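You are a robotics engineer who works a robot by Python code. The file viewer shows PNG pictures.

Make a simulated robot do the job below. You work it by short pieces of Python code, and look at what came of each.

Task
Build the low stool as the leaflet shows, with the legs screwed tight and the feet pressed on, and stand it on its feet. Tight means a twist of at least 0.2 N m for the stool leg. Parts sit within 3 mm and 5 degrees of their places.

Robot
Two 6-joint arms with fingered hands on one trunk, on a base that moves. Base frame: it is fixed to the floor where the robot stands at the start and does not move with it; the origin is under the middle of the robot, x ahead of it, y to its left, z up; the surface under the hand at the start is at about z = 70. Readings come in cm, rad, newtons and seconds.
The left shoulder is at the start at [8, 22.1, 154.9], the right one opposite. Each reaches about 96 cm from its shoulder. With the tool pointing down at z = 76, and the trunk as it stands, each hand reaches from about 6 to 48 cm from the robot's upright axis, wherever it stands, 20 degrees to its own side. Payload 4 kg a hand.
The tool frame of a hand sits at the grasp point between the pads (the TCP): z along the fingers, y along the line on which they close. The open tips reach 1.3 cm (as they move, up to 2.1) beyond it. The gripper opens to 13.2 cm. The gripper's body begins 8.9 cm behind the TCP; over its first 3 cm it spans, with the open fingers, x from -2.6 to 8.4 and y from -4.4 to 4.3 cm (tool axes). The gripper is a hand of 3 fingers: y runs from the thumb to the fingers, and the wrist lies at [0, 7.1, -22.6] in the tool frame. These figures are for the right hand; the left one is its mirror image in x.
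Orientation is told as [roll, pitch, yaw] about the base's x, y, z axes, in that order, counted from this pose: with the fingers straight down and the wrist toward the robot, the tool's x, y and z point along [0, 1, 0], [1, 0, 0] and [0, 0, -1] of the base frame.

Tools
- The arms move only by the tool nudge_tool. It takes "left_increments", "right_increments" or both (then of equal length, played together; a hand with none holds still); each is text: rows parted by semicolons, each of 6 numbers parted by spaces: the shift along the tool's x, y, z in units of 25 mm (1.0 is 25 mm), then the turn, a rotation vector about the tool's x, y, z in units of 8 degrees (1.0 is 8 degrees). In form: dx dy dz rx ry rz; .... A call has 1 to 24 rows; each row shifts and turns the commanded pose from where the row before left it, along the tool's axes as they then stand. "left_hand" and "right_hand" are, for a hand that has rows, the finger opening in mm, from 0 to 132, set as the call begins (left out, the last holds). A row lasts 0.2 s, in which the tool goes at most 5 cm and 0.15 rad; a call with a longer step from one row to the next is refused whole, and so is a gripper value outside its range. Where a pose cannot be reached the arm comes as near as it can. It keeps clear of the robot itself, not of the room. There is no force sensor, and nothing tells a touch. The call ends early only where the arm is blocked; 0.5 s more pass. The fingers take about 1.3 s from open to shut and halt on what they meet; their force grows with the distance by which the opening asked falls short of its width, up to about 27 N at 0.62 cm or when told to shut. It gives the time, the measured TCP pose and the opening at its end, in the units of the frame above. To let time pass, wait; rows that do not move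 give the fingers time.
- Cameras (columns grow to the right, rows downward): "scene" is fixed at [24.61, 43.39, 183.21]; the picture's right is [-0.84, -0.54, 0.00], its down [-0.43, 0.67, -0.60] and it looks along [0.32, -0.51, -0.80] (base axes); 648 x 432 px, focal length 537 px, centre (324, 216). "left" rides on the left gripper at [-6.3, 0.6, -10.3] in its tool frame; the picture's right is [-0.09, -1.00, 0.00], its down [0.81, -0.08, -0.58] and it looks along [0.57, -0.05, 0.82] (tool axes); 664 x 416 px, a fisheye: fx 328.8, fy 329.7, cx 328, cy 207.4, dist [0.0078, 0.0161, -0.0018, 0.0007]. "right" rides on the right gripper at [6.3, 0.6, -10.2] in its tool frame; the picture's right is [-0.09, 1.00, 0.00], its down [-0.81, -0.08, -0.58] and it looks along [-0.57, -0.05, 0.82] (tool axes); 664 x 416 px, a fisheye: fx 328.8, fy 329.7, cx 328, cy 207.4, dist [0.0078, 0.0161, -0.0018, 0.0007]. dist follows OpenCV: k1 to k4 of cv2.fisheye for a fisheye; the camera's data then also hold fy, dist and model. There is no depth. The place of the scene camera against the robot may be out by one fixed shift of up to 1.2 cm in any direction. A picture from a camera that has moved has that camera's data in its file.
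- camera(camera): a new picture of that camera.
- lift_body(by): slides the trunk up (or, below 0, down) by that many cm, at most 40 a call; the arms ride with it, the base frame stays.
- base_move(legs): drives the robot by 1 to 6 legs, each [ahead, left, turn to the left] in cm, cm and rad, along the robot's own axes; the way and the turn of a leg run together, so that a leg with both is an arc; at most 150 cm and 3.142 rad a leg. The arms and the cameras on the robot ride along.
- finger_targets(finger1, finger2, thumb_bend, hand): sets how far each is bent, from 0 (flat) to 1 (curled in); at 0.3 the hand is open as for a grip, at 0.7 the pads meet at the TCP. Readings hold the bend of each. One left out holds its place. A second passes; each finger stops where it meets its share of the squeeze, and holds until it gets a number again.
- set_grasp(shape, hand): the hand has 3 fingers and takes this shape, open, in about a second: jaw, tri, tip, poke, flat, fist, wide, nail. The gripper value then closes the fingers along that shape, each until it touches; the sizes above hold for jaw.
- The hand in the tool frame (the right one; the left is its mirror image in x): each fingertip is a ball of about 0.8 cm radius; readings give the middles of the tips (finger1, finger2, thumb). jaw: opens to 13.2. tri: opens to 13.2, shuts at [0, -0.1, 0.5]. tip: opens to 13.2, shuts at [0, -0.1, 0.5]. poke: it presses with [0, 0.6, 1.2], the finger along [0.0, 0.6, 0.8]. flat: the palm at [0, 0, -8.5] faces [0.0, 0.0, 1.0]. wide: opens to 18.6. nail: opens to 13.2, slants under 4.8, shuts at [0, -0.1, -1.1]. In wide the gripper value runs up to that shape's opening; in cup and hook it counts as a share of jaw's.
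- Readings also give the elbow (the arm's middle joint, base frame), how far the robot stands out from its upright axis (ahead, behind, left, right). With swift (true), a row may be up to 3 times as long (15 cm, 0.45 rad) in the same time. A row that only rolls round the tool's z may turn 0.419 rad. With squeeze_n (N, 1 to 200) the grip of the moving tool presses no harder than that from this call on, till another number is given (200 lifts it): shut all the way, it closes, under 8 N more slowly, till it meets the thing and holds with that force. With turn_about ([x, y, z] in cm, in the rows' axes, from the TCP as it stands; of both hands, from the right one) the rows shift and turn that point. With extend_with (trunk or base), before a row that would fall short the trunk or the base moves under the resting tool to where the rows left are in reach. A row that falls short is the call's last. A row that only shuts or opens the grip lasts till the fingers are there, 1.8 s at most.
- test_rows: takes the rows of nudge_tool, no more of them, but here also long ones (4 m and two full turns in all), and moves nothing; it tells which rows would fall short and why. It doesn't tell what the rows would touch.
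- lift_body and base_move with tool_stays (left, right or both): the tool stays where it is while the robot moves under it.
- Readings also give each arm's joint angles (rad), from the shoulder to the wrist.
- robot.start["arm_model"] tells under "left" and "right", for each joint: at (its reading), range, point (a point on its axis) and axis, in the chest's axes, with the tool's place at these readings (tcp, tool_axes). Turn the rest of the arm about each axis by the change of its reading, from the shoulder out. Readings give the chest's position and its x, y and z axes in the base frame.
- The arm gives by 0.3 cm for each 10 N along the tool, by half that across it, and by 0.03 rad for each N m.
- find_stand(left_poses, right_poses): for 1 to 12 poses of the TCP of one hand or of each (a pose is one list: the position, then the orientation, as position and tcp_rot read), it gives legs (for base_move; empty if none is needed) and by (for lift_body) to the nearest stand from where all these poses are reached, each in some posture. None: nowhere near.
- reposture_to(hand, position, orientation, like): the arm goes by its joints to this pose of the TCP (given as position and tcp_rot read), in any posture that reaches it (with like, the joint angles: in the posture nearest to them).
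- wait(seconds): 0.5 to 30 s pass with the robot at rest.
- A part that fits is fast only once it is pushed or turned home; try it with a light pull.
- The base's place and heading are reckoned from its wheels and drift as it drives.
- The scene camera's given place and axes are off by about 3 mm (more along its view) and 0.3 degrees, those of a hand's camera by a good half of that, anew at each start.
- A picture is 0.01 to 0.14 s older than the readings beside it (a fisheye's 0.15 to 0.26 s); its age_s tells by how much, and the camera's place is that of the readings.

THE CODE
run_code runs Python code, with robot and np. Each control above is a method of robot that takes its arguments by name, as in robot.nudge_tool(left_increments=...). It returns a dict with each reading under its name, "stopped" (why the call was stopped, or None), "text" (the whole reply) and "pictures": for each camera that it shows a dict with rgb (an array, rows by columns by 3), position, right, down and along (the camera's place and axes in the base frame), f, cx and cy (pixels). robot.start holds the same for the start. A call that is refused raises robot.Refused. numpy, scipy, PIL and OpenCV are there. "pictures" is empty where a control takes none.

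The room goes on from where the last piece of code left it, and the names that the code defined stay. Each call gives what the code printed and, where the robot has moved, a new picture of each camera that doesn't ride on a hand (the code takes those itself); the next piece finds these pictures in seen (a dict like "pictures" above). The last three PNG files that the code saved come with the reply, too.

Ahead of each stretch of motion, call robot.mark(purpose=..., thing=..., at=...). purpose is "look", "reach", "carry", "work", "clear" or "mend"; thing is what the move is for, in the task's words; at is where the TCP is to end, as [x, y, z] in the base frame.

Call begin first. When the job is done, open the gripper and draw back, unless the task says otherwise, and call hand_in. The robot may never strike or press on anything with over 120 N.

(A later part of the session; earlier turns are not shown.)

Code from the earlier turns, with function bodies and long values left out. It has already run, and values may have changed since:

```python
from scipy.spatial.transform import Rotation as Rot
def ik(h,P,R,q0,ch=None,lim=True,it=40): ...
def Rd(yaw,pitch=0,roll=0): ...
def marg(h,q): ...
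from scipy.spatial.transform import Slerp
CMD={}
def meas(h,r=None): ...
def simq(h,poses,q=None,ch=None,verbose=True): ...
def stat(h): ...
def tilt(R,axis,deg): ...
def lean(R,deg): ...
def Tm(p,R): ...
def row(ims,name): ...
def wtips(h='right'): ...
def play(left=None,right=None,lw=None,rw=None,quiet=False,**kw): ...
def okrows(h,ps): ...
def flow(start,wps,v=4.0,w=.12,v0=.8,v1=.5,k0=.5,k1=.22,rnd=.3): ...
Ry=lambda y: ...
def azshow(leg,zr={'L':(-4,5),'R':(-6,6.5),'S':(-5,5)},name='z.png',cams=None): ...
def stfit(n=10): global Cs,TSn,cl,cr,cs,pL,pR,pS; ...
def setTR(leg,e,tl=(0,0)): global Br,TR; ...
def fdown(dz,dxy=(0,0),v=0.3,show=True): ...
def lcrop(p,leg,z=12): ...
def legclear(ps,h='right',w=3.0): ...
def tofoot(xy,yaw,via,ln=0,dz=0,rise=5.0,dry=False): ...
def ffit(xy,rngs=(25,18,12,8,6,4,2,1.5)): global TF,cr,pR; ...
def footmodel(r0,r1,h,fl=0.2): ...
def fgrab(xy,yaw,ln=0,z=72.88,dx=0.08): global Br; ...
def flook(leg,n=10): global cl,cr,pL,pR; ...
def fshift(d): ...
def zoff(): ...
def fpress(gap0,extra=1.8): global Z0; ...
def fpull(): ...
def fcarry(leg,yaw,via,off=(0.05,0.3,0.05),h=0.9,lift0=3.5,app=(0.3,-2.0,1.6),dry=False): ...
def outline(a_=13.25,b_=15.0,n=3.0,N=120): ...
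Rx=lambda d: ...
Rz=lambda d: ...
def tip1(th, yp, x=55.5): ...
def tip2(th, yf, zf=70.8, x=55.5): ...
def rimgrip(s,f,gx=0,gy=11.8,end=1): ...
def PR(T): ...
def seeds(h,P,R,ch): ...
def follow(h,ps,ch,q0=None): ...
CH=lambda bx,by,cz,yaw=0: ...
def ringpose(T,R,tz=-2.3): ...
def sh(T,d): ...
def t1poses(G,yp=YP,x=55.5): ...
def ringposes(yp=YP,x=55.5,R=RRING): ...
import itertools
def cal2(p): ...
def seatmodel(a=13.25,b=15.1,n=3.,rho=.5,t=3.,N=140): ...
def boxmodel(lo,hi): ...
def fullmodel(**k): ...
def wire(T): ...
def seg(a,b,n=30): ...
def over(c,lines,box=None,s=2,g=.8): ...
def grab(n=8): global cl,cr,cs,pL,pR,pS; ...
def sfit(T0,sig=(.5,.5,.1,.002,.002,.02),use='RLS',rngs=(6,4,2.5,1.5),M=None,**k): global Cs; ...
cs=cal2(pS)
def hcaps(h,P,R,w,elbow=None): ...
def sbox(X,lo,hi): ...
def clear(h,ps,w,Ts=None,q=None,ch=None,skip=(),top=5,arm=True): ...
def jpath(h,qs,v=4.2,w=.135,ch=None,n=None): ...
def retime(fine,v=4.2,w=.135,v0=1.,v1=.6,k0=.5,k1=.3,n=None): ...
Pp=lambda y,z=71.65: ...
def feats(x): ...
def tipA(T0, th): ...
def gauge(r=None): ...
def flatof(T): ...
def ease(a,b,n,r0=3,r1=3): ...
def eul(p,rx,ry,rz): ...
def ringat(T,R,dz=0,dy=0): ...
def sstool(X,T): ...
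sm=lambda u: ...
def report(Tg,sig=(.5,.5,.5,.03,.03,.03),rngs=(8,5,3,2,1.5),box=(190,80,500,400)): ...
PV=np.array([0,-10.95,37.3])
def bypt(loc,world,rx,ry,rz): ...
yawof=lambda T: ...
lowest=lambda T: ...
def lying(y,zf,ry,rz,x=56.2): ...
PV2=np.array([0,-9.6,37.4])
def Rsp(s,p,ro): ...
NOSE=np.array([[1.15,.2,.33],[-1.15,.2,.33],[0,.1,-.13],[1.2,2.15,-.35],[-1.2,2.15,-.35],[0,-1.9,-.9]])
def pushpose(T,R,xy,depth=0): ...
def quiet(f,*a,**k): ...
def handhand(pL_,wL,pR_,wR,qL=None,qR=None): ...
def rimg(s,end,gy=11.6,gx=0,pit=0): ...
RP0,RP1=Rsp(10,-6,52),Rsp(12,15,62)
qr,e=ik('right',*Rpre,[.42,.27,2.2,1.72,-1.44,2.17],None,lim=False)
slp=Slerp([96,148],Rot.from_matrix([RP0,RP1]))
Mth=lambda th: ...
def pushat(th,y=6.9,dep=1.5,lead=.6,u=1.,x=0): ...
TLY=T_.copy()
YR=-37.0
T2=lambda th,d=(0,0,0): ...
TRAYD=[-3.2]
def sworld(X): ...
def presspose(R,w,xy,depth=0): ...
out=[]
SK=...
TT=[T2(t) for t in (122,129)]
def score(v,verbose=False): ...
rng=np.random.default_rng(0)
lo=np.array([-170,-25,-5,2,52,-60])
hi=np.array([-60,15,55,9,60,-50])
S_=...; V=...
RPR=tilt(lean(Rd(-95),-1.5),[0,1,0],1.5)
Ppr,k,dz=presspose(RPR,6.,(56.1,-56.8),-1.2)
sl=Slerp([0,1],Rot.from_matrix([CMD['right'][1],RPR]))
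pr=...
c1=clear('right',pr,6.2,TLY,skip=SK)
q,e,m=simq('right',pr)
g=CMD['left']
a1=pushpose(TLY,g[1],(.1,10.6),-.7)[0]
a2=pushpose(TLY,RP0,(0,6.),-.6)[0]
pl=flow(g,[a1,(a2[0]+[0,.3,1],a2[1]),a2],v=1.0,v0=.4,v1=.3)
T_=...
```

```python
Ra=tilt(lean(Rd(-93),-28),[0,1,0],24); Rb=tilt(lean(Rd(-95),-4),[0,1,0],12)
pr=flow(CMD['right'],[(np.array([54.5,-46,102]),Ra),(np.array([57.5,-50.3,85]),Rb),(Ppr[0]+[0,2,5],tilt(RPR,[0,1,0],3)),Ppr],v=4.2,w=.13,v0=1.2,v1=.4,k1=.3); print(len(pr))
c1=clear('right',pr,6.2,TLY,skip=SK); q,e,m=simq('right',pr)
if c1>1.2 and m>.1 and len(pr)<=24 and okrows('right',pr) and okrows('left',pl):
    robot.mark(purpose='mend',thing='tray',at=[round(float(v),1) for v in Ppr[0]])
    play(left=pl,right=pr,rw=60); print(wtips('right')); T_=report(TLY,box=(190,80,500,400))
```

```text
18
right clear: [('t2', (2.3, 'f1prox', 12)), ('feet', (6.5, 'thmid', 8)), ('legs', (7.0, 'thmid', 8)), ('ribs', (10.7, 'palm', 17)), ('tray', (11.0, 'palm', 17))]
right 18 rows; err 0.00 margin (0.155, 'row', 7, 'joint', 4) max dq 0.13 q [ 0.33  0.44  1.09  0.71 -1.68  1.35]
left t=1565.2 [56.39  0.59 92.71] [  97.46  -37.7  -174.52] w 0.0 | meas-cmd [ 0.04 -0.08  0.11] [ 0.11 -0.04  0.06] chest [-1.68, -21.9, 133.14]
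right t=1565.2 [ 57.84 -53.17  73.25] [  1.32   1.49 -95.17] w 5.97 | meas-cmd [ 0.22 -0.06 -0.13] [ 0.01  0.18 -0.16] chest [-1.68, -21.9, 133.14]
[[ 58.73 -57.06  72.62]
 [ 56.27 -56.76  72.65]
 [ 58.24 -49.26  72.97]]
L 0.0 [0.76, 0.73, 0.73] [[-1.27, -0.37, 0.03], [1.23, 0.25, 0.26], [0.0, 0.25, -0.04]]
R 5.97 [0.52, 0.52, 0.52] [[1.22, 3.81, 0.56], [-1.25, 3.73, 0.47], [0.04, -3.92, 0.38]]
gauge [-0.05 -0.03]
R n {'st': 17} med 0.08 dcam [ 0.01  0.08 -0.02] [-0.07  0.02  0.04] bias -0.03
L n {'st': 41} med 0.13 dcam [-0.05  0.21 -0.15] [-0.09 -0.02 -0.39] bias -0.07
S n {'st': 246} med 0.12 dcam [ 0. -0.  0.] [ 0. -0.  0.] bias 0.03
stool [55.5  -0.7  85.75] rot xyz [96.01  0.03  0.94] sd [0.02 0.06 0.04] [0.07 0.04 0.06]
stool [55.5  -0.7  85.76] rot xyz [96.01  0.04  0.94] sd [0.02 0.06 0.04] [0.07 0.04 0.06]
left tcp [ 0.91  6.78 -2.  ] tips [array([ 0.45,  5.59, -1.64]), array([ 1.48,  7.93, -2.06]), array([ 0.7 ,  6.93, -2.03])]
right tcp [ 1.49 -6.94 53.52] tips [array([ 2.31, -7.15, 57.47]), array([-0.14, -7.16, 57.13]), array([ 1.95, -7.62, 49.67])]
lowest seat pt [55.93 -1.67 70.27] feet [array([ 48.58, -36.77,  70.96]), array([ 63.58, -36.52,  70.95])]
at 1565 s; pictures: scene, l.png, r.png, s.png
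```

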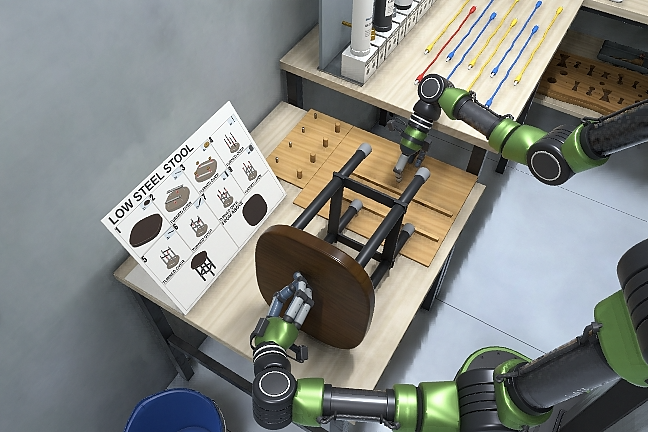

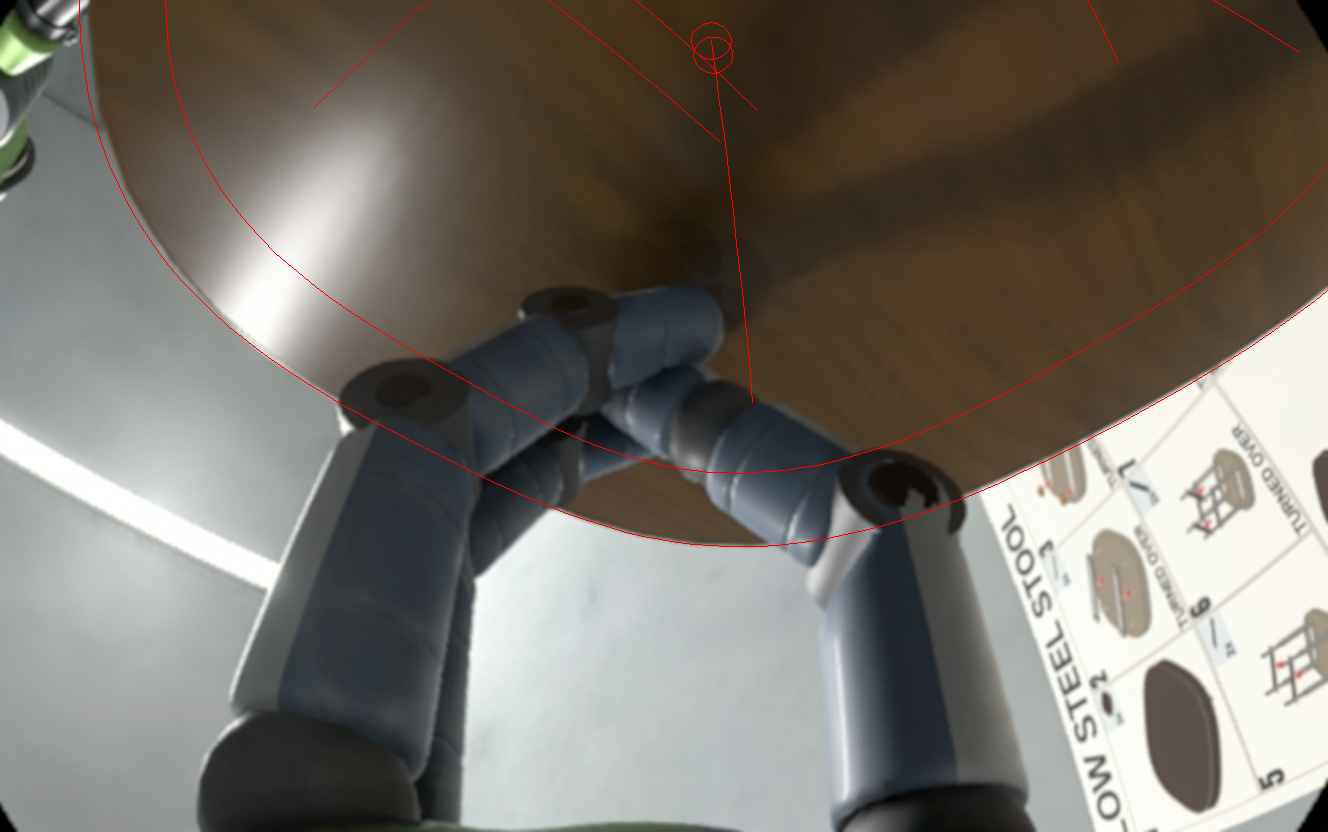

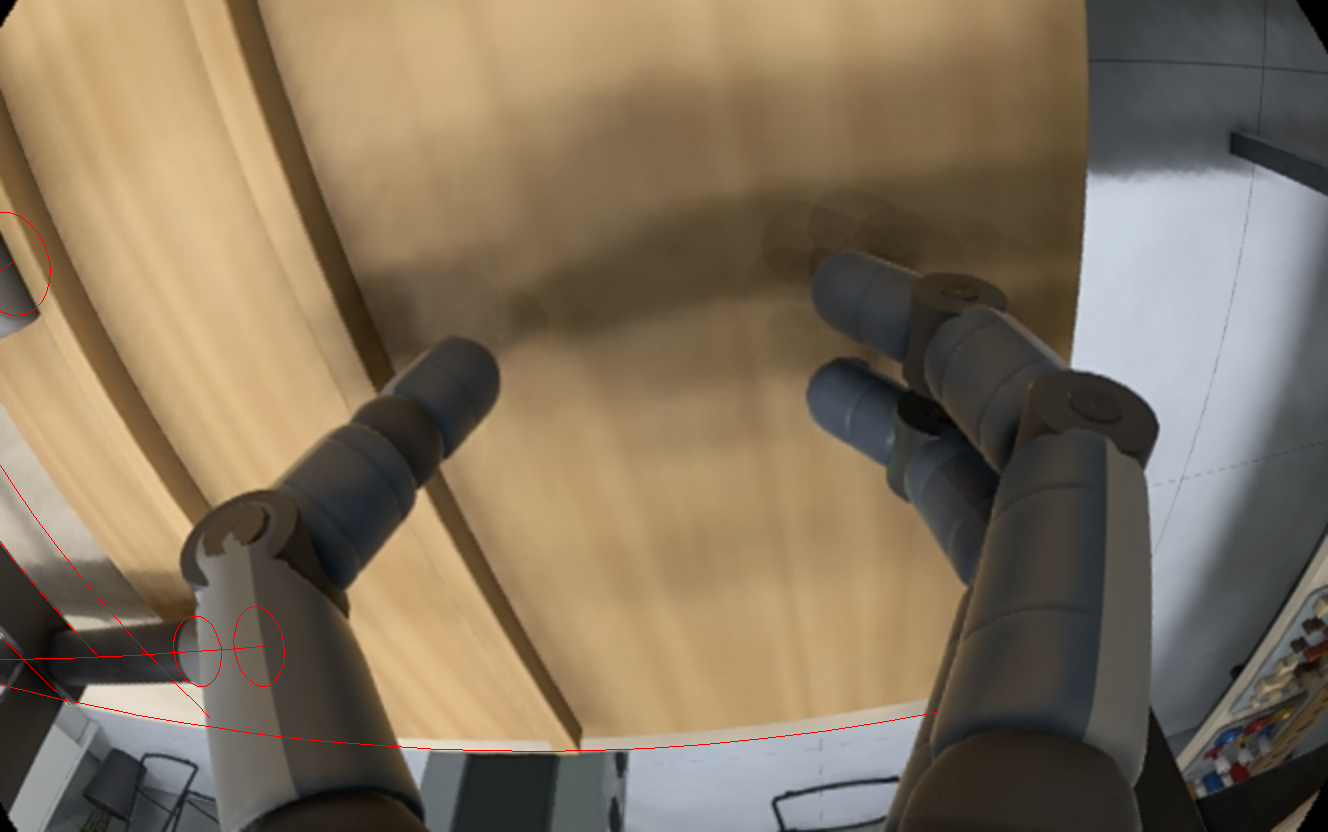

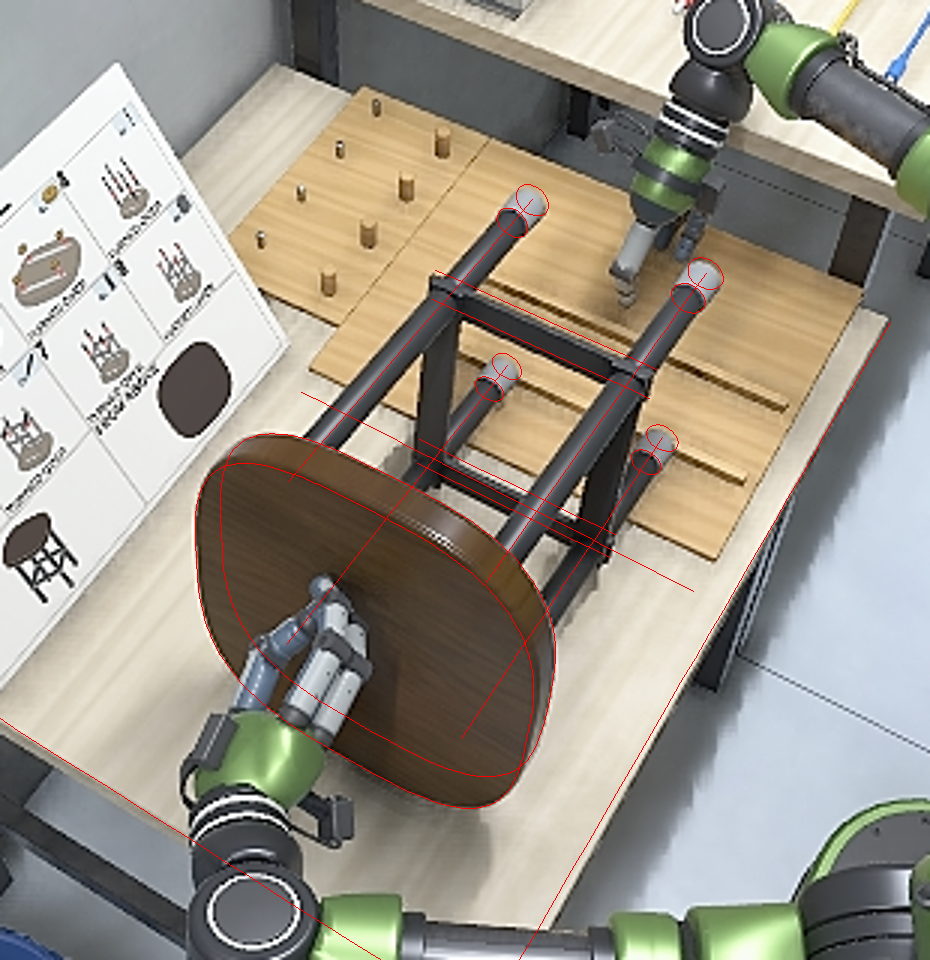

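```python
G0=gauge(); TLY=T_.copy(); print(T2(96.1)[:3,3],TLY[:3,3])
NOSE[1]=[-1.27,-.37,.03]
gr=CMD['right']; pr=[(gr[0]+[-.1,y,-z],gr[1]) for y,z in ((0,.35),(0,.8),(0,1.25),(.05,1.7),(.12,2.1),(.2,2.35))]
pushat2=lambda th,u=1.:pushat(th,y=5.7,dep=1.55,lead=.95,u=u,x=.1)
g=CMD['left']; c0=pushpose(TLY,RP0,(.1,5.7),0)[0]
pl=[g]*3+[(g[0]+(c0[0]-g[0])*u,g[1]) for u in (.3,.7,1)]+[pushat2(96.1,u) for u in (.15,.45,.75)]+[pushat2(t) for t in (96.4,97.2,98.3,99.4,100.2,100.6)]
print(np.array([p for p,R in pl]).T)
if okrows('left',pl) and okrows('right',pr):
    robot.mark(purpose='work',thing='stool',at=[round(float(v),1) for v in pl[-1][0]])
    play(left=pl,right=pr); print(wtips('right')); T_=report(T2(98.5),sig=(.5,.5,.5,.05,.03,.03),rngs=(12,8,5,3,2,2,1.5),box=(190,80,500,400)); print('pivot',(T_@np.r_[PV2,1])[:3])
```

```text
[55.49 -0.84 85.62] [55.5  -0.7  85.76]
[[56.35 56.35 56.35 56.26 56.14 56.05 56.05 56.06 56.06 56.07 56.07 56.08 56.08 56.08 56.08]
 [ 0.67  0.67  0.67  0.39  0.02 -0.26 -0.65 -1.14 -1.63 -2.15 -2.43 -2.82 -3.23 -3.54 -3.69]
 [92.6  92.6  92.6  92.64 92.69 92.73 92.71 92.94 93.18 93.55 94.03 94.68 95.32 95.79 96.02]]
left t=1568.9 [55.87 -2.25 95.63] [  94.19  -37.3  -172.4 ] w 0.0 | meas-cmd [-0.21  1.44 -0.39] [0.74 0.37 0.1 ] chest [-2.04, -21.21, 133.11]
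right t=1568.9 [ 57.66 -52.96  72.28] [  1.2   -0.17 -95.57] w 6.03 | meas-cmd [ 0.14 -0.05  1.25] [-1.64  0.45 -0.57] chest [-2.04, -21.21, 133.11]
[[ 58.58 -56.67  71.83]
 [ 56.15 -56.7   71.78]
 [ 58.07 -48.92  71.83]]
L 0.0 [0.77, 0.73, 0.76] [[-1.12, -0.61, -0.27], [1.23, 0.25, 0.26], [0.0, 0.4, -0.16]]
R 6.03 [0.53, 0.51, 0.51] [[1.27, 3.6, 0.49], [-1.15, 3.87, 0.49], [0.01, -4.06, 0.44]]
gauge [-6.04 -2.9 ]
R n {'st': 19} med 0.09 dcam [ 0.03  0.16 -0.02] [-0.12  0.07  0.11] bias 0.10
L n {'st': 42} med 0.10 dcam [-0.02  0.05 -0.08] [ 0.06  0.03 -0.52] bias -0.01
S n {'st': 216} med 0.14 dcam [-0.  0.  0.] [-0. -0.  0.] bias 0.05
stool [55.41 -1.88 88.28] rot xyz [100.15   0.18   1.32] sd [0.03 0.06 0.05] [0.09 0.05 0.06]
stool [55.42 -1.88 88.28] rot xyz [100.14   0.16   1.32] sd [0.03 0.06 0.05] [0.09 0.05 0.06]
left tcp [ 0.42  7.31 -0.92] tips [array([ 0.21,  6.02, -0.85]), array([ 0.99,  8.45, -1.01]), array([ 0.08,  7.51, -1.08])]
right tcp [ 1.12 -6.74 53.14] tips [array([ 1.96, -6.52, 56.89]), array([-0.48, -6.58, 56.88]), array([ 1.62, -7.89, 49.25])]
lowest seat pt [56.06 -1.73 72.76] feet [array([ 48.67, -36.83,  70.95]), array([ 63.66, -36.48,  70.91])]
pivot [ 56.18 -36.99  72.24]
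at 1569 s; pictures: scene, l.png, r.png, s.png
```

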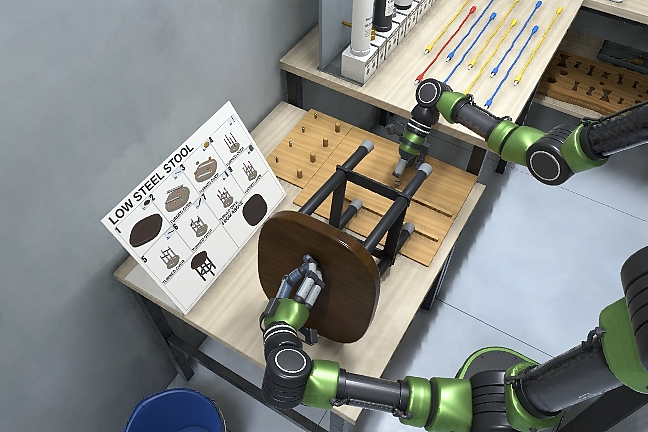

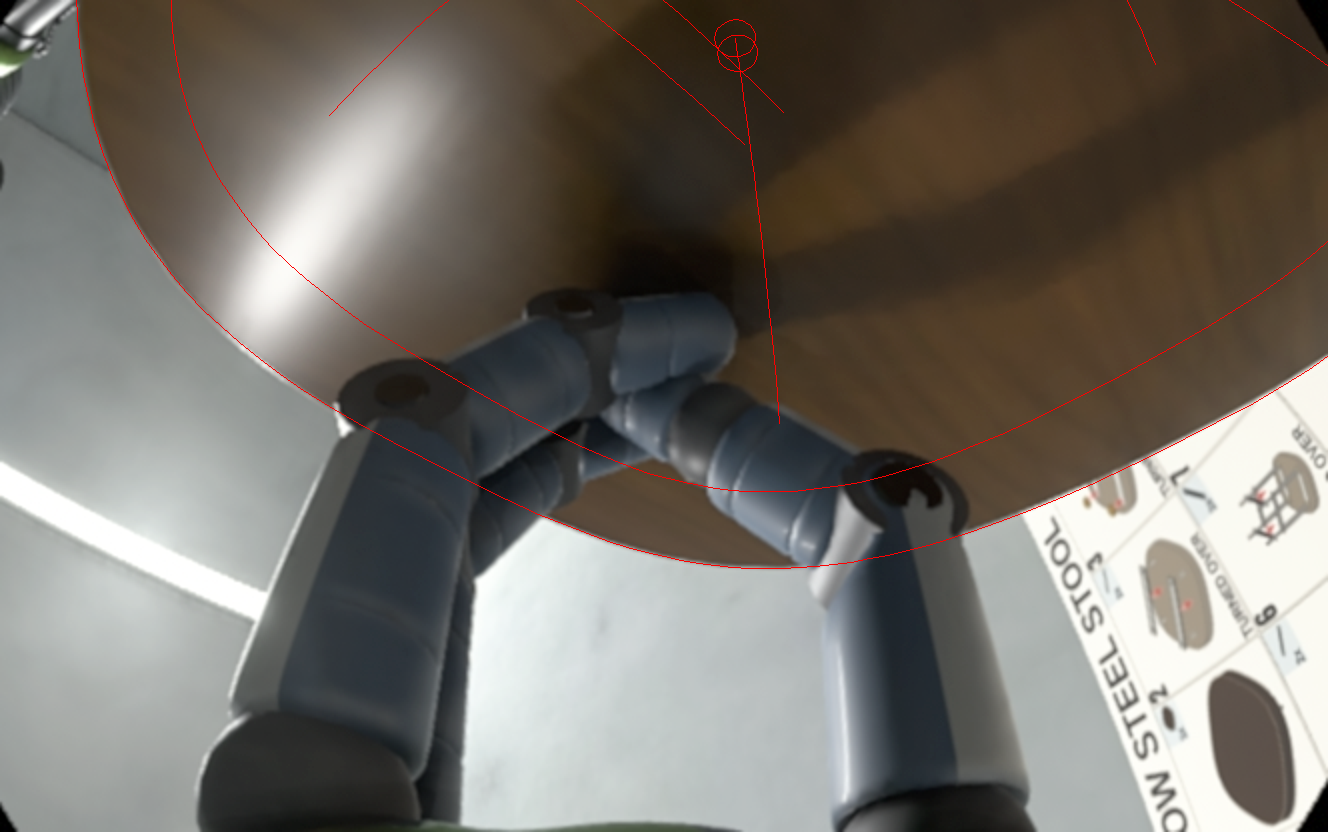

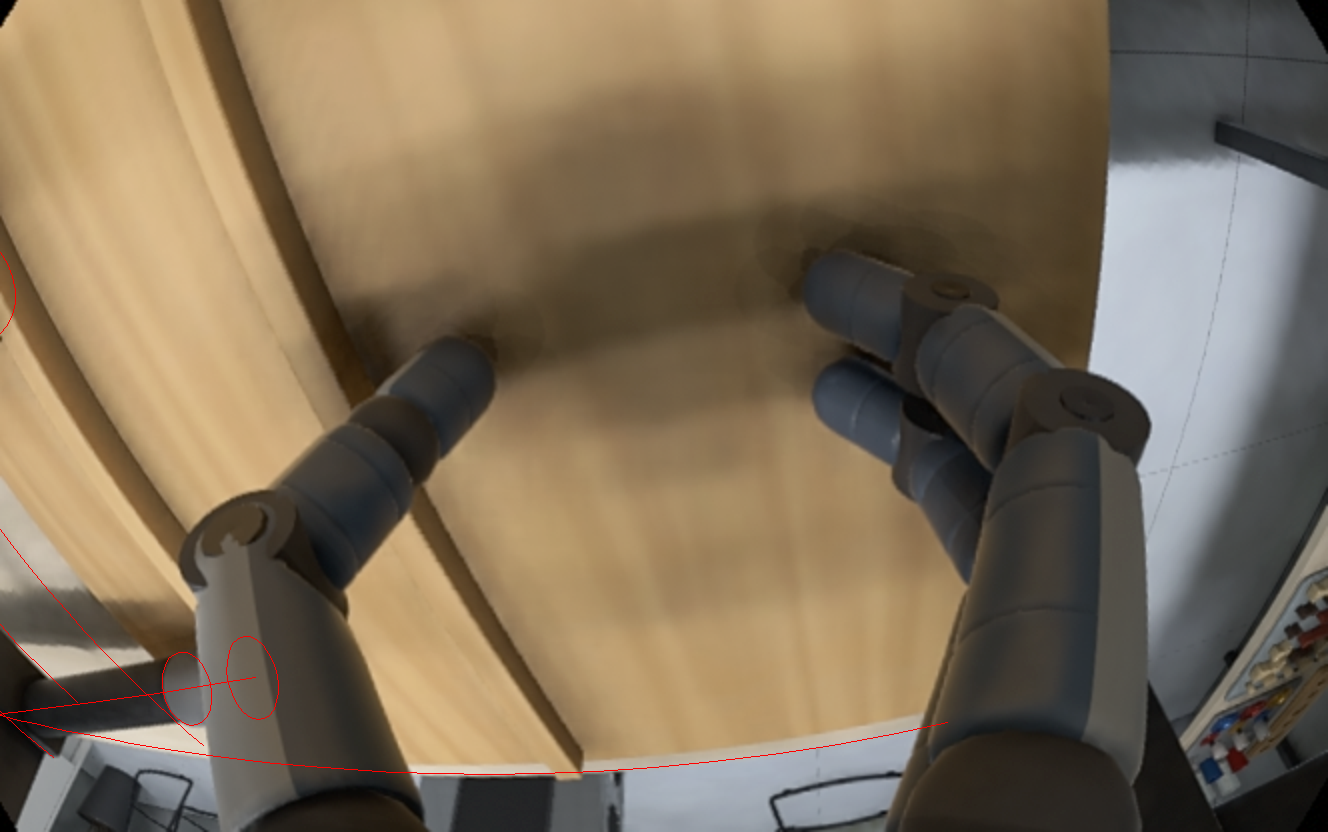

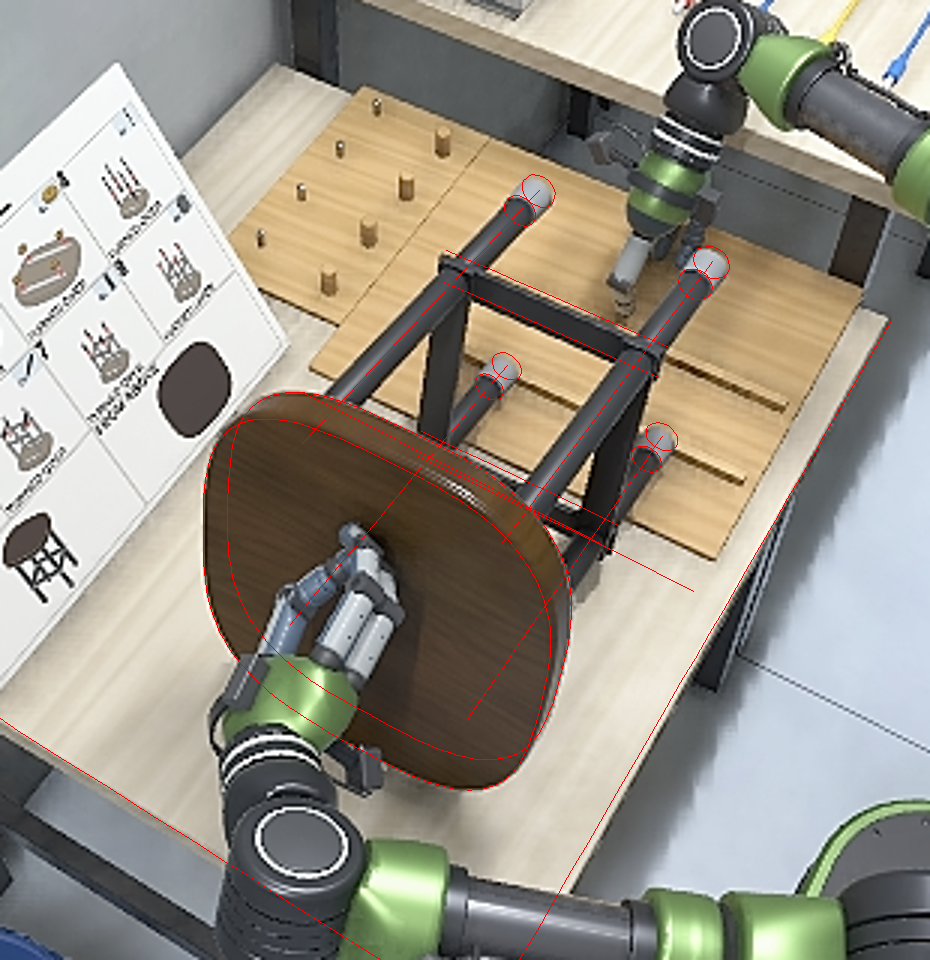

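```python
ths=ease(100.6,127,14,2,3); pl=[pushat2(t) for t in ths]; simq('left',pl); TT=[T2(t) for t in ths]
clear('left',[pushpose(T2(t),slp(t).as_matrix(),(0,6),0)[0] for t in ths],0,TT,skip=[('seat','tip')]); clear('right',[meas('right')]*2,6,[T2(127),T2(129)],skip=SK)
if okrows('left',pl):
    robot.mark(purpose='work',thing='stool',at=[round(float(v),1) for v in pl[-1][0]])
    play(left=pl); stat('right'); T_=report(T2(126.5),sig=(.5,.5,.5,.05,.03,.03),rngs=(12,8,5,3,2,2,1.5),box=(190,50,500,370)); print('pivot',(T_@np.r_[PV2,1])[:3])
```

```text
left 14 rows; err 0.00 margin (0.548, 'row', 13, 'joint', 2) max dq 0.05 q [ 0.07  0.2   2.02  0.73 -1.33 -1.83]
left clear: [('seat', (0.2, 'f2mid', 0)), ('legs', (4.4, 'f2mid', 0)), ('bars', (4.5, 'f2mid', 0)), ('table', (17.8, 'cam', 0)), ('tleg', (21.0, 'cam2', 0))]
right clear: [('feet', (2.0, 'neck', 1)), ('legs', (2.5, 'neck', 1)), ('t2', (2.9, 'neck', 1)), ('ribs', (9.5, 'palm', 1)), ('tray', (10.0, 'palm', 1))]
left t=1572.2 [ 55.81 -15.71 108.63] [  81.25  -31.8  -164.1 ] w 0.0 | meas-cmd [-0.41  1.11  0.16] [0.87 0.1  0.52] chest [-2.25, -21.47, 133.2]
right t=1572.2 [ 57.57 -53.12  72.34] [  1.38  -0.23 -95.23] w 5.97 | meas-cmd [ 0.05 -0.21  1.31] [-1.71  0.28 -0.22] chest [-2.25, -21.47, 133.2]
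L 0.0 [0.8, 0.73, 0.76] [[-1.11, -1.09, -0.69], [1.23, 0.25, 0.26], [0.01, 0.41, -0.16]]
R 5.97 [0.52, 0.52, 0.52] [[1.26, 3.8, 0.52], [-1.24, 3.73, 0.45], [0.02, -3.93, 0.43]]
gauge [-4.33 -4.09]
R n {'st': 13} med 0.11 dcam [-0.06 -0.1   0.01] [ 0.15 -0.07 -0.02] bias 0.17
L n {'st': 26} med 0.13 dcam [-0.01  0.14  0.01] [ 0.2   0.05 -0.14] bias 0.02
S n {'st': 85} med 0.16 dcam [ 0. -0.  0.] [ 0.  0. -0.] bias -0.39
stool [ 55.66 -11.94 101.43] rot xyz [125.86  -0.47   0.77] sd [0.05 0.07 0.14] [0.17 0.14 0.19]
stool [ 55.66 -11.94 101.43] rot xyz [125.84  -0.47   0.76] sd [0.05 0.07 0.14] [0.17 0.14 0.19]
left tcp [ 0.16  8.04 -1.16] tips [array([ 0.31,  6.35, -1.08]), array([ 0.68,  9.14, -1.56]), array([-0.2 ,  8.21, -1.36])]
right tcp [ 1.12  0.53 50.44] tips [array([ 1.99,  2.43, 53.89]), array([-0.49,  2.26, 53.61]), array([ 1.56, -2.12, 47.54])]
lowest seat pt [54.5  -5.11 87.5 ] feet [array([ 48.73, -35.86,  70.65]), array([ 63.73, -35.66,  70.78])]
pivot [ 56.23 -36.63  71.75]
at 1572 s; pictures: scene, l.png, r.png, s.png
```

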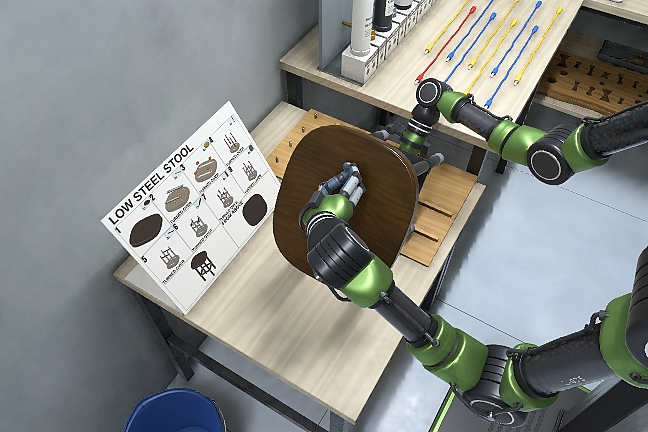

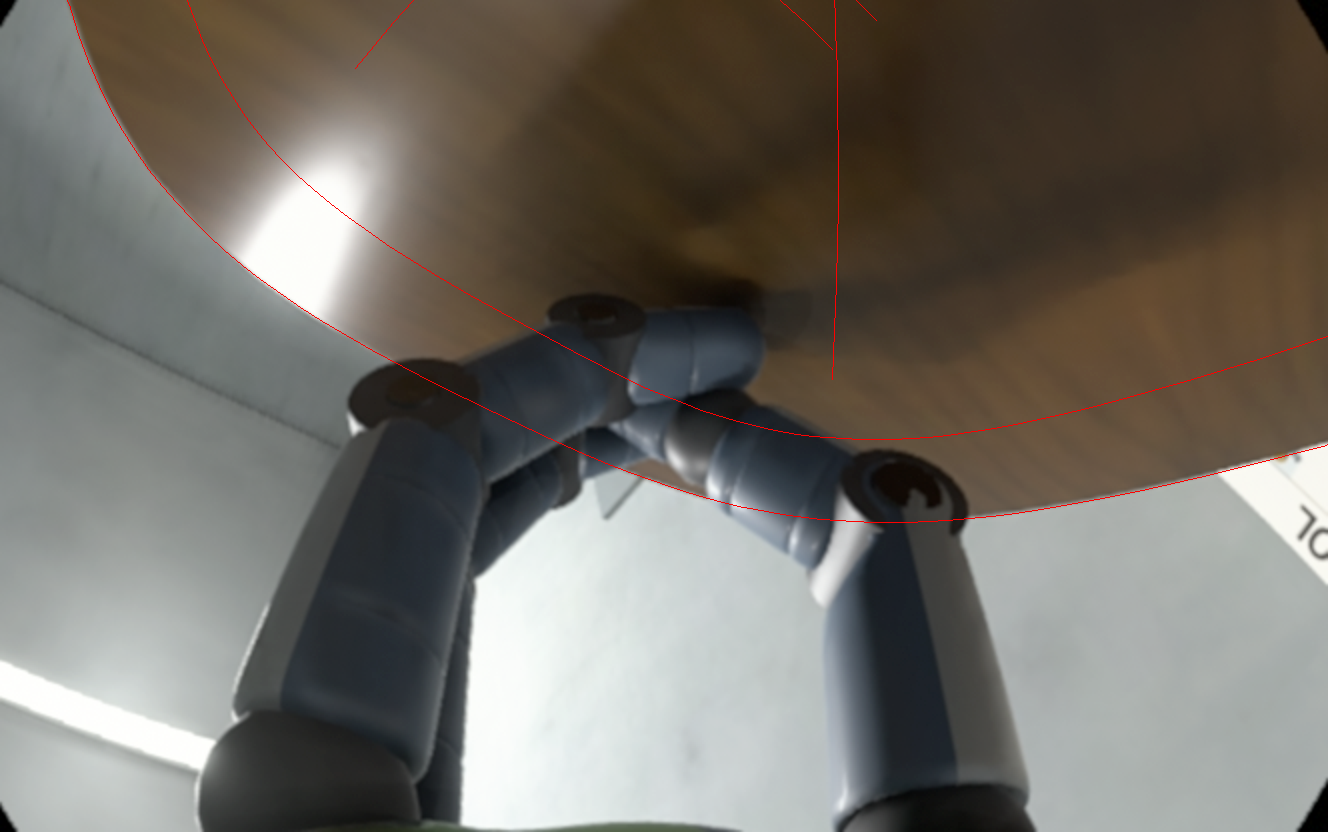

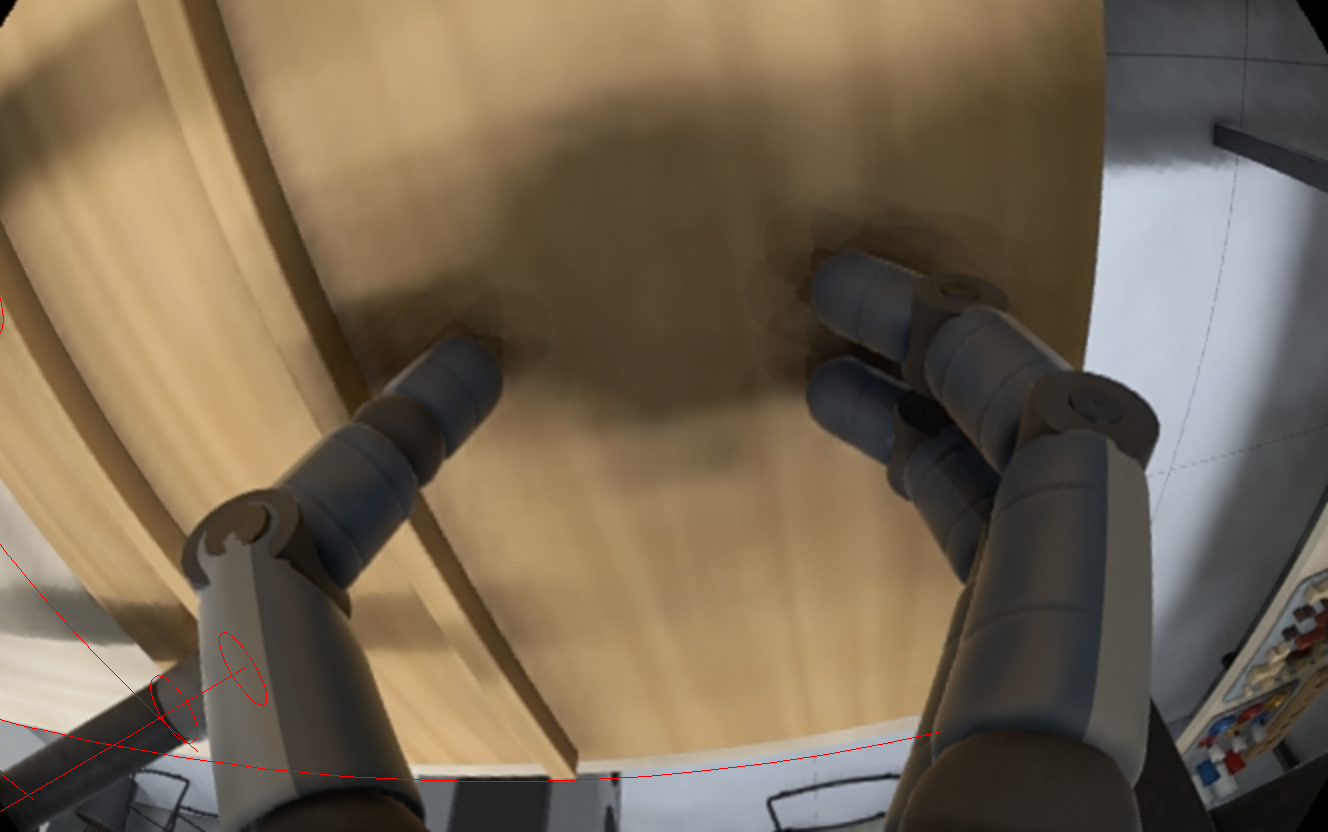

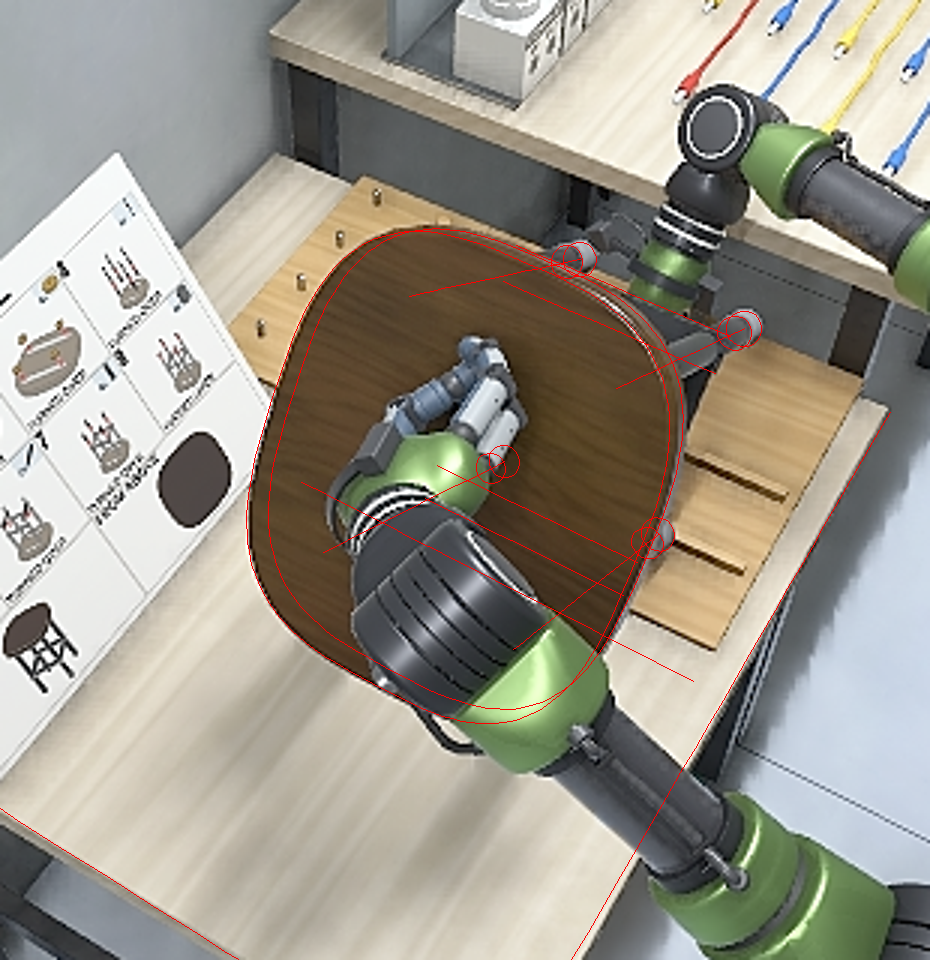

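```python
TC=T_.copy(); print((TC@np.r_[PV,1])[:3])
# on the tray, the foot's face sliding on the rib's edge
def T3(th): 
    return bypt(PV,[56.2,-37.0+.12+1.25*np.tan(np.radians(th-90))+.18,70.75],th,0,.8)
print(T3(125.84)[:3,3],TC[:3,3])
TK=lambda th:bypt(np.array([0,-9.3,37.4]),(TC@[0,-9.3,37.4,1])[:3],th,0,.8)   # sticking on the rib's edge from now on
mR=meas('right'); ftip=wtips('right')[:2].mean(0)
for ln in (0,3,5):
    Rl=Rx(ln); p=(ftip+Rl@(mR[0]-ftip),Rl@mR[1])
    for th in (129,132,135,138): print(ln,th,end=' '); clear('right',[p],6,TK(th),skip=SK,top=3)
row([over(cs,[seg(a,b,2) for n,a,b,r0 in hcaps('right',*mR,6)]+wire(TC),(360,70,460,190),9)],'s.png')
```

```text
[ 56.23 -35.76  70.72]
[ 55.87 -11.97 101.47] [ 55.66 -11.94 101.43]
0 129 right clear: [('feet', (2.5, 'neck', 0)), ('t2', (2.8, 'neck', 0)), ('legs', (3.0, 'neck', 0))]
0 132 right clear: [('feet', (2.0, 'neck', 0)), ('legs', (2.5, 'neck', 0)), ('t2', (2.8, 'neck', 0))]
0 135 right clear: [('feet', (1.5, 'cam2', 0)), ('legs', (2.0, 'cam2', 0)), ('t2', (2.8, 'neck', 0))]
0 138 right clear: [('feet', (0.6, 'cam2', 0)), ('legs', (1.2, 'cam2', 0)), ('t2', (2.8, 'neck', 0))]
3 129 right clear: [('t2', (2.2, 'neck', 0)), ('feet', (2.9, 'neck', 0)), ('legs', (3.5, 'neck', 0))]
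3 132 right clear: [('t2', (2.2, 'neck', 0)), ('feet', (2.5, 'neck', 0)), ('legs', (2.9, 'neck', 0))]
3 135 right clear: [('feet', (2.1, 'neck', 0)), ('t2', (2.2, 'neck', 0)), ('legs', (2.5, 'neck', 0))]
3 138 right clear: [('feet', (1.1, 'cam', 0)), ('legs', (1.6, 'cam', 0)), ('t2', (2.2, 'neck', 0))]
5 129 right clear: [('t2', (1.7, 'neck', 0)), ('feet', (3.3, 'neck', 0)), ('legs', (3.8, 'neck', 0))]
5 132 right clear: [('t2', (1.7, 'neck', 0)), ('feet', (2.8, 'neck', 0)), ('legs', (3.3, 'neck', 0))]
5 135 right clear: [('t2', (1.7, 'neck', 0)), ('feet', (2.4, 'cam', 0)), ('legs', (2.8, 'neck', 0))]
5 138 right clear: [('feet', (1.3, 'cam', 0)), ('t2', (1.7, 'neck', 0)), ('legs', (1.8, 'cam', 0))]
at 1572 s; pictures: s.png
```

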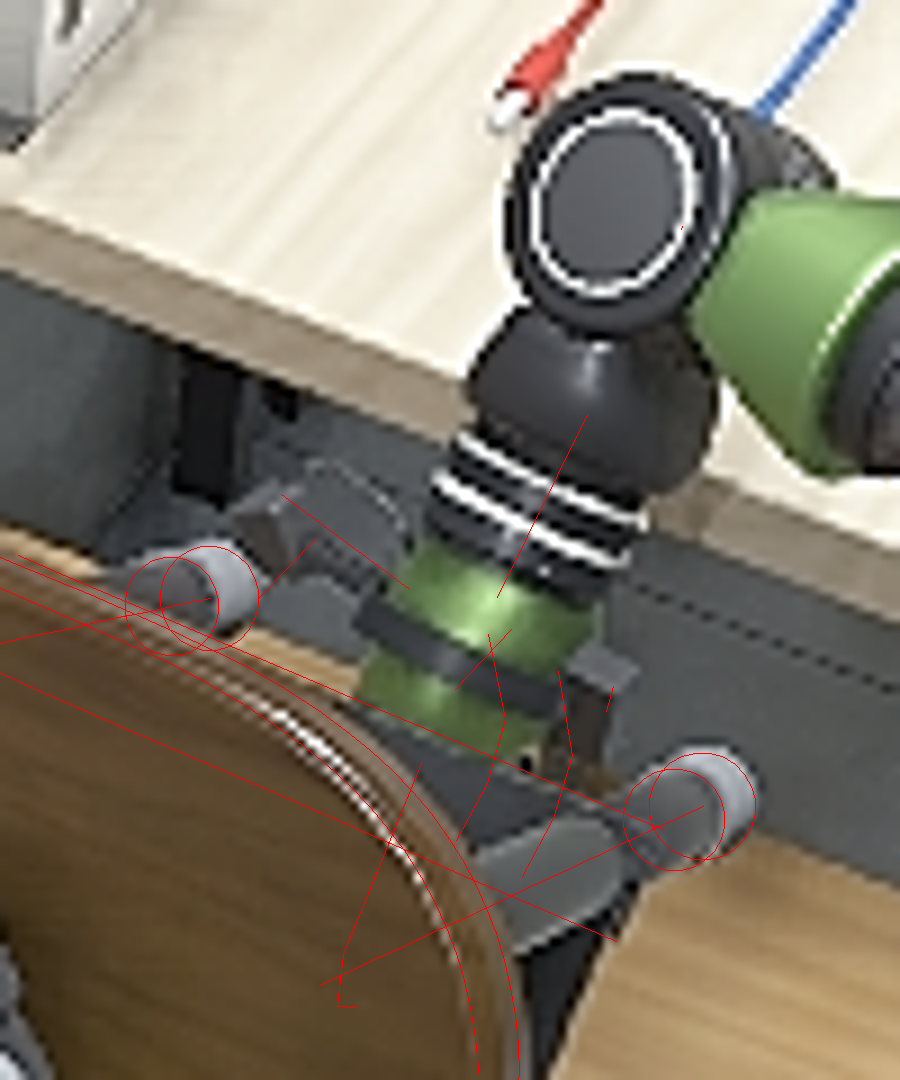

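```python
GM=np.linalg.inv(TK(125.84))@Tm(*meas('left')); GC=np.linalg.inv(TK(125.84))@Tm(*CMD['left'])
def push3(th):
    u=.35+.65*Mth(th)/Mth(125.84); G=GC.copy(); G[:3,3]=GM[:3,3]+(GC[:3,3]-GM[:3,3])*u; P,R=PR(TK(th)@G); return (P,R)
ths=np.linspace(126,147,8); q,e,m=simq('left',[push3(t) for t in ths]); qLe=q
for s,gx,gy in ((30,0,11.2),(25,0,11.6),(30,-1,11.6),(20,0,12)):
    ps=PR(TK(146)@rimg(s,1,gy,gx)); qq,e=ik('right',*ps,qr,None,lim=False); print(s,gx,gy,handhand(PR(TK(146)@GM),0,ps,5.5,qLe,qq),handhand(PR(TK(146)@GM),0,ps,2.7,qLe,qq),qq,marg('right',qq).min())
GR=rimg(28,1,gy=11.5); Pg,Rg=PR(TK(146)@GR); Rpre=(Pg-9.5*Rg[:,2],Rg); print(Rpre[0])
g=CMD['right']; best=[]
for l1,dy1,y2,l2 in itertools.product((2,5),(0,-.5),(-52,-53),(8,16)):
    w0=(g[0]+[0,-.15,1.6],g[1]); w1=(w0[0]+[0,dy1,3.5],Rx(l1)@g[1]); w2=(np.array([57.5,y2,84.5]),tilt(Rx(l2)@g[1],[0,1,0],4)); w3=(np.array([56.,-52,101]),tilt(lean(Rd(-92),-32),[0,1,0],22))
    p_=flow(w0,[w1,w2,w3,Rpre],v=4.,w=.13,v0=1.,k0=.35,v1=.6,k1=.3)
    best.append((quiet(clear,'right',p_,np.clip(6-np.arange(len(p_))*1.,4,9),TK(134),skip=SK),quiet(simq,'right',p_)[2],len(p_),(l1,dy1,y2,l2),p_))
best.sort(key=lambda b:-b[0]); print([b[:4] for b in best[:6]]); clear('right',best[0][4],4,TK(134),skip=SK)
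```

```text
left 8 rows; err 0.00 margin (0.388, 'row', 7, 'joint', 4) max dq 0.09 q [-0.35  0.46  2.04  0.16 -1.62 -1.66]
30 0 11.2 (-0.1, 'f1tip', 'thtip') (0.1, 'f1tip', 'thtip') [ 0.27  0.26  2.05  1.61 -1.37  2.02] 0.5136668632532122
25 0 11.6 (0.3, 'f1tip', 'thtip') (0.4, 'f1tip', 'thtip') [ 0.28  0.32  1.99  1.65 -1.44  2.07] 0.5658396021960916
30 -1 11.6 (-0.3, 'f1mid', 'thtip') (0.2, 'f1mid', 'thtip') [ 0.28  0.24  2.08  1.62 -1.38  2.03] 0.4827499849105781
20 0 12 (0.6, 'f1tip', 'thtip') (0.8, 'f1tip', 'thtip') [ 0.29  0.37  1.93  1.69 -1.51  2.11] 0.5003705711362751
[ 51.62 -41.26 118.4 ]
[(1.2, 0.087, 18, (5, 0, -52, 8)), (1.2, 0.089, 18, (5, 0, -52, 16)), (1.0, 0.087, 18, (2, -0.5, -52, 8)), (1.0, 0.089, 18, (2, -0.5, -52, 16)), (1.0, 0.081, 18, (5, 0, -53, 8)), (1.0, 0.087, 18, (5, -0.5, -52, 8))]
right clear: [('feet', (1.2, 'cam', 1)), ('t2', (1.4, 'f1prox', 2)), ('legs', (1.8, 'cam', 1)), ('rails', (5.6, 'thmid', 6)), ('ribs', (11.3, 'palm', 0))]
at 1572 s; pictures: none, as the robot has not moved
```

```python
def push3(th):
    u=.35+.65*Mth(th)/Mth(125.84); G=GC.copy(); G[:3,3]=GM[:3,3]+(GC[:3,3]-GM[:3,3])*u; P,R=PR(TK(th)@G)
    c_=(TK(th)@[-.5,6.6,0,1])[:3]; Q_=Rx(-.3*(th-125.84)); return (c_+Q_@(P-c_),Q_@R)
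GR=rimg(26,1,gy=12.3,gx=.2); Pg,Rg=PR(TK(146)@GR); Rpre=(Pg-9*Rg[:,2],Rg)
g=CMD['right']; w0=(g[0]+[0,-.15,1.6],g[1]); w1=(w0[0]+[0,0,3.5],Rx(5)@g[1]); w2=(np.array([57.8,-52,84.5]),tilt(Rx(12)@g[1],[0,1,0],9)); w3=(np.array([55.5,-51.5,102]),tilt(lean(Rd(-92),-38),[0,1,0],26))
pe=flow(w0,[w1,w2,w3,Rpre],v=4.,w=.13,v0=1.,k0=.35,v1=.6,k1=.3); c1=clear('right',pe,np.clip(6-np.arange(len(pe))*1.,4,9),TK(134),skip=SK); q,e,m=simq('right',pe); print(len(pe))
pl=[push3(t) for t in ease(125.84,134,6,1,2)]
pr=[g]*5+[(g[0]+(w0[0]-g[0])*u,g[1]) for u in (.3,.7,1)]
if c1>=1 and m>.1 and okrows('left',pl) and okrows('right',pr+pe):
    robot.mark(purpose='work',thing='stool',at=[round(float(v),1) for v in pl[-1][0]])
    play(left=pl,right=pr); T_=report(TK(133.5),sig=(.5,.5,.5,.05,.03,.03),rngs=(12,8,5,3,2,2,1.5),box=(190,50,500,370)); print('pivot',(T_@np.r_[PV,1])[:3])
```

```text
right clear: [('feet', (1.2, 'cam', 1)), ('t2', (1.3, 'f1prox', 2)), ('legs', (1.8, 'cam', 1)), ('rails', (5.6, 'thmid', 6)), ('ribs', (11.3, 'palm', 0))]
right 18 rows; err 0.01 margin (0.14, 'row', 6, 'joint', 4) max dq 0.13 q [ 0.47  0.38  2.07  1.77 -1.54  2.22]
18
left t=1574.5 [ 56.11 -20.99 111.22] [  75.11  -30.08 -161.12] w 0.0 | meas-cmd [-0.12  0.98  0.19] [ 0.69 -0.13  0.34] chest [-1.88, -21.53, 133.08]
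right t=1574.5 [ 57.59 -52.99  72.68] [  1.49   1.38 -95.  ] w 5.97 | meas-cmd [0.07 0.07 0.05] [-0.12  0.02  0.  ] chest [-1.88, -21.53, 133.08]
L 0.0 [0.8, 0.73, 0.76] [[-1.11, -1.09, -0.69], [1.23, 0.25, 0.26], [0.01, 0.41, -0.16]]
R 5.97 [0.52, 0.53, 0.52] [[1.26, 3.8, 0.52], [-1.16, 3.56, 0.47], [0.02, -3.93, 0.43]]
gauge [-2.86 -1.59]
R n {'st': 12} med 0.22 dcam [0.   0.01 0.01] [-0.09  0.04  0.16] bias 0.06
L n {'st': 25} med 0.15 dcam [-0.02  0.09 -0.12] [-0.1   0.05 -0.29] bias -0.05
S n {'st': 88} med 0.13 dcam [ 0. -0.  0.] [ 0. -0.  0.] bias -0.28
stool [ 55.8  -16.02 104.31] rot xyz [133.07  -0.23   0.47] sd [0.05 0.04 0.16] [0.25 0.25 0.26]
stool [ 55.76 -15.95 104.42] rot xyz [133.11  -0.11   0.41] sd [0.06 0.04 0.17] [0.28 0.29 0.26]
left tcp [ 0.32  8.42 -0.97] tips [array([ 0.49,  6.73, -0.84]), array([ 0.83,  9.51, -1.4 ]), array([-0.04,  8.57, -1.17])]
right tcp [ 1.5   2.16 48.74] tips [array([ 2.4 ,  4.39, 51.98]), array([ 0.02,  4.07, 51.64]), array([ 1.9 , -0.77, 46.11])]
lowest seat pt [55.08 -7.39 91.47] feet [array([ 48.47, -35.75,  70.92]), array([ 63.47, -35.64,  70.95])]
pivot [ 55.97 -35.69  70.93]
at 1574 s; pictures: scene, l.png, r.png, s.png
```

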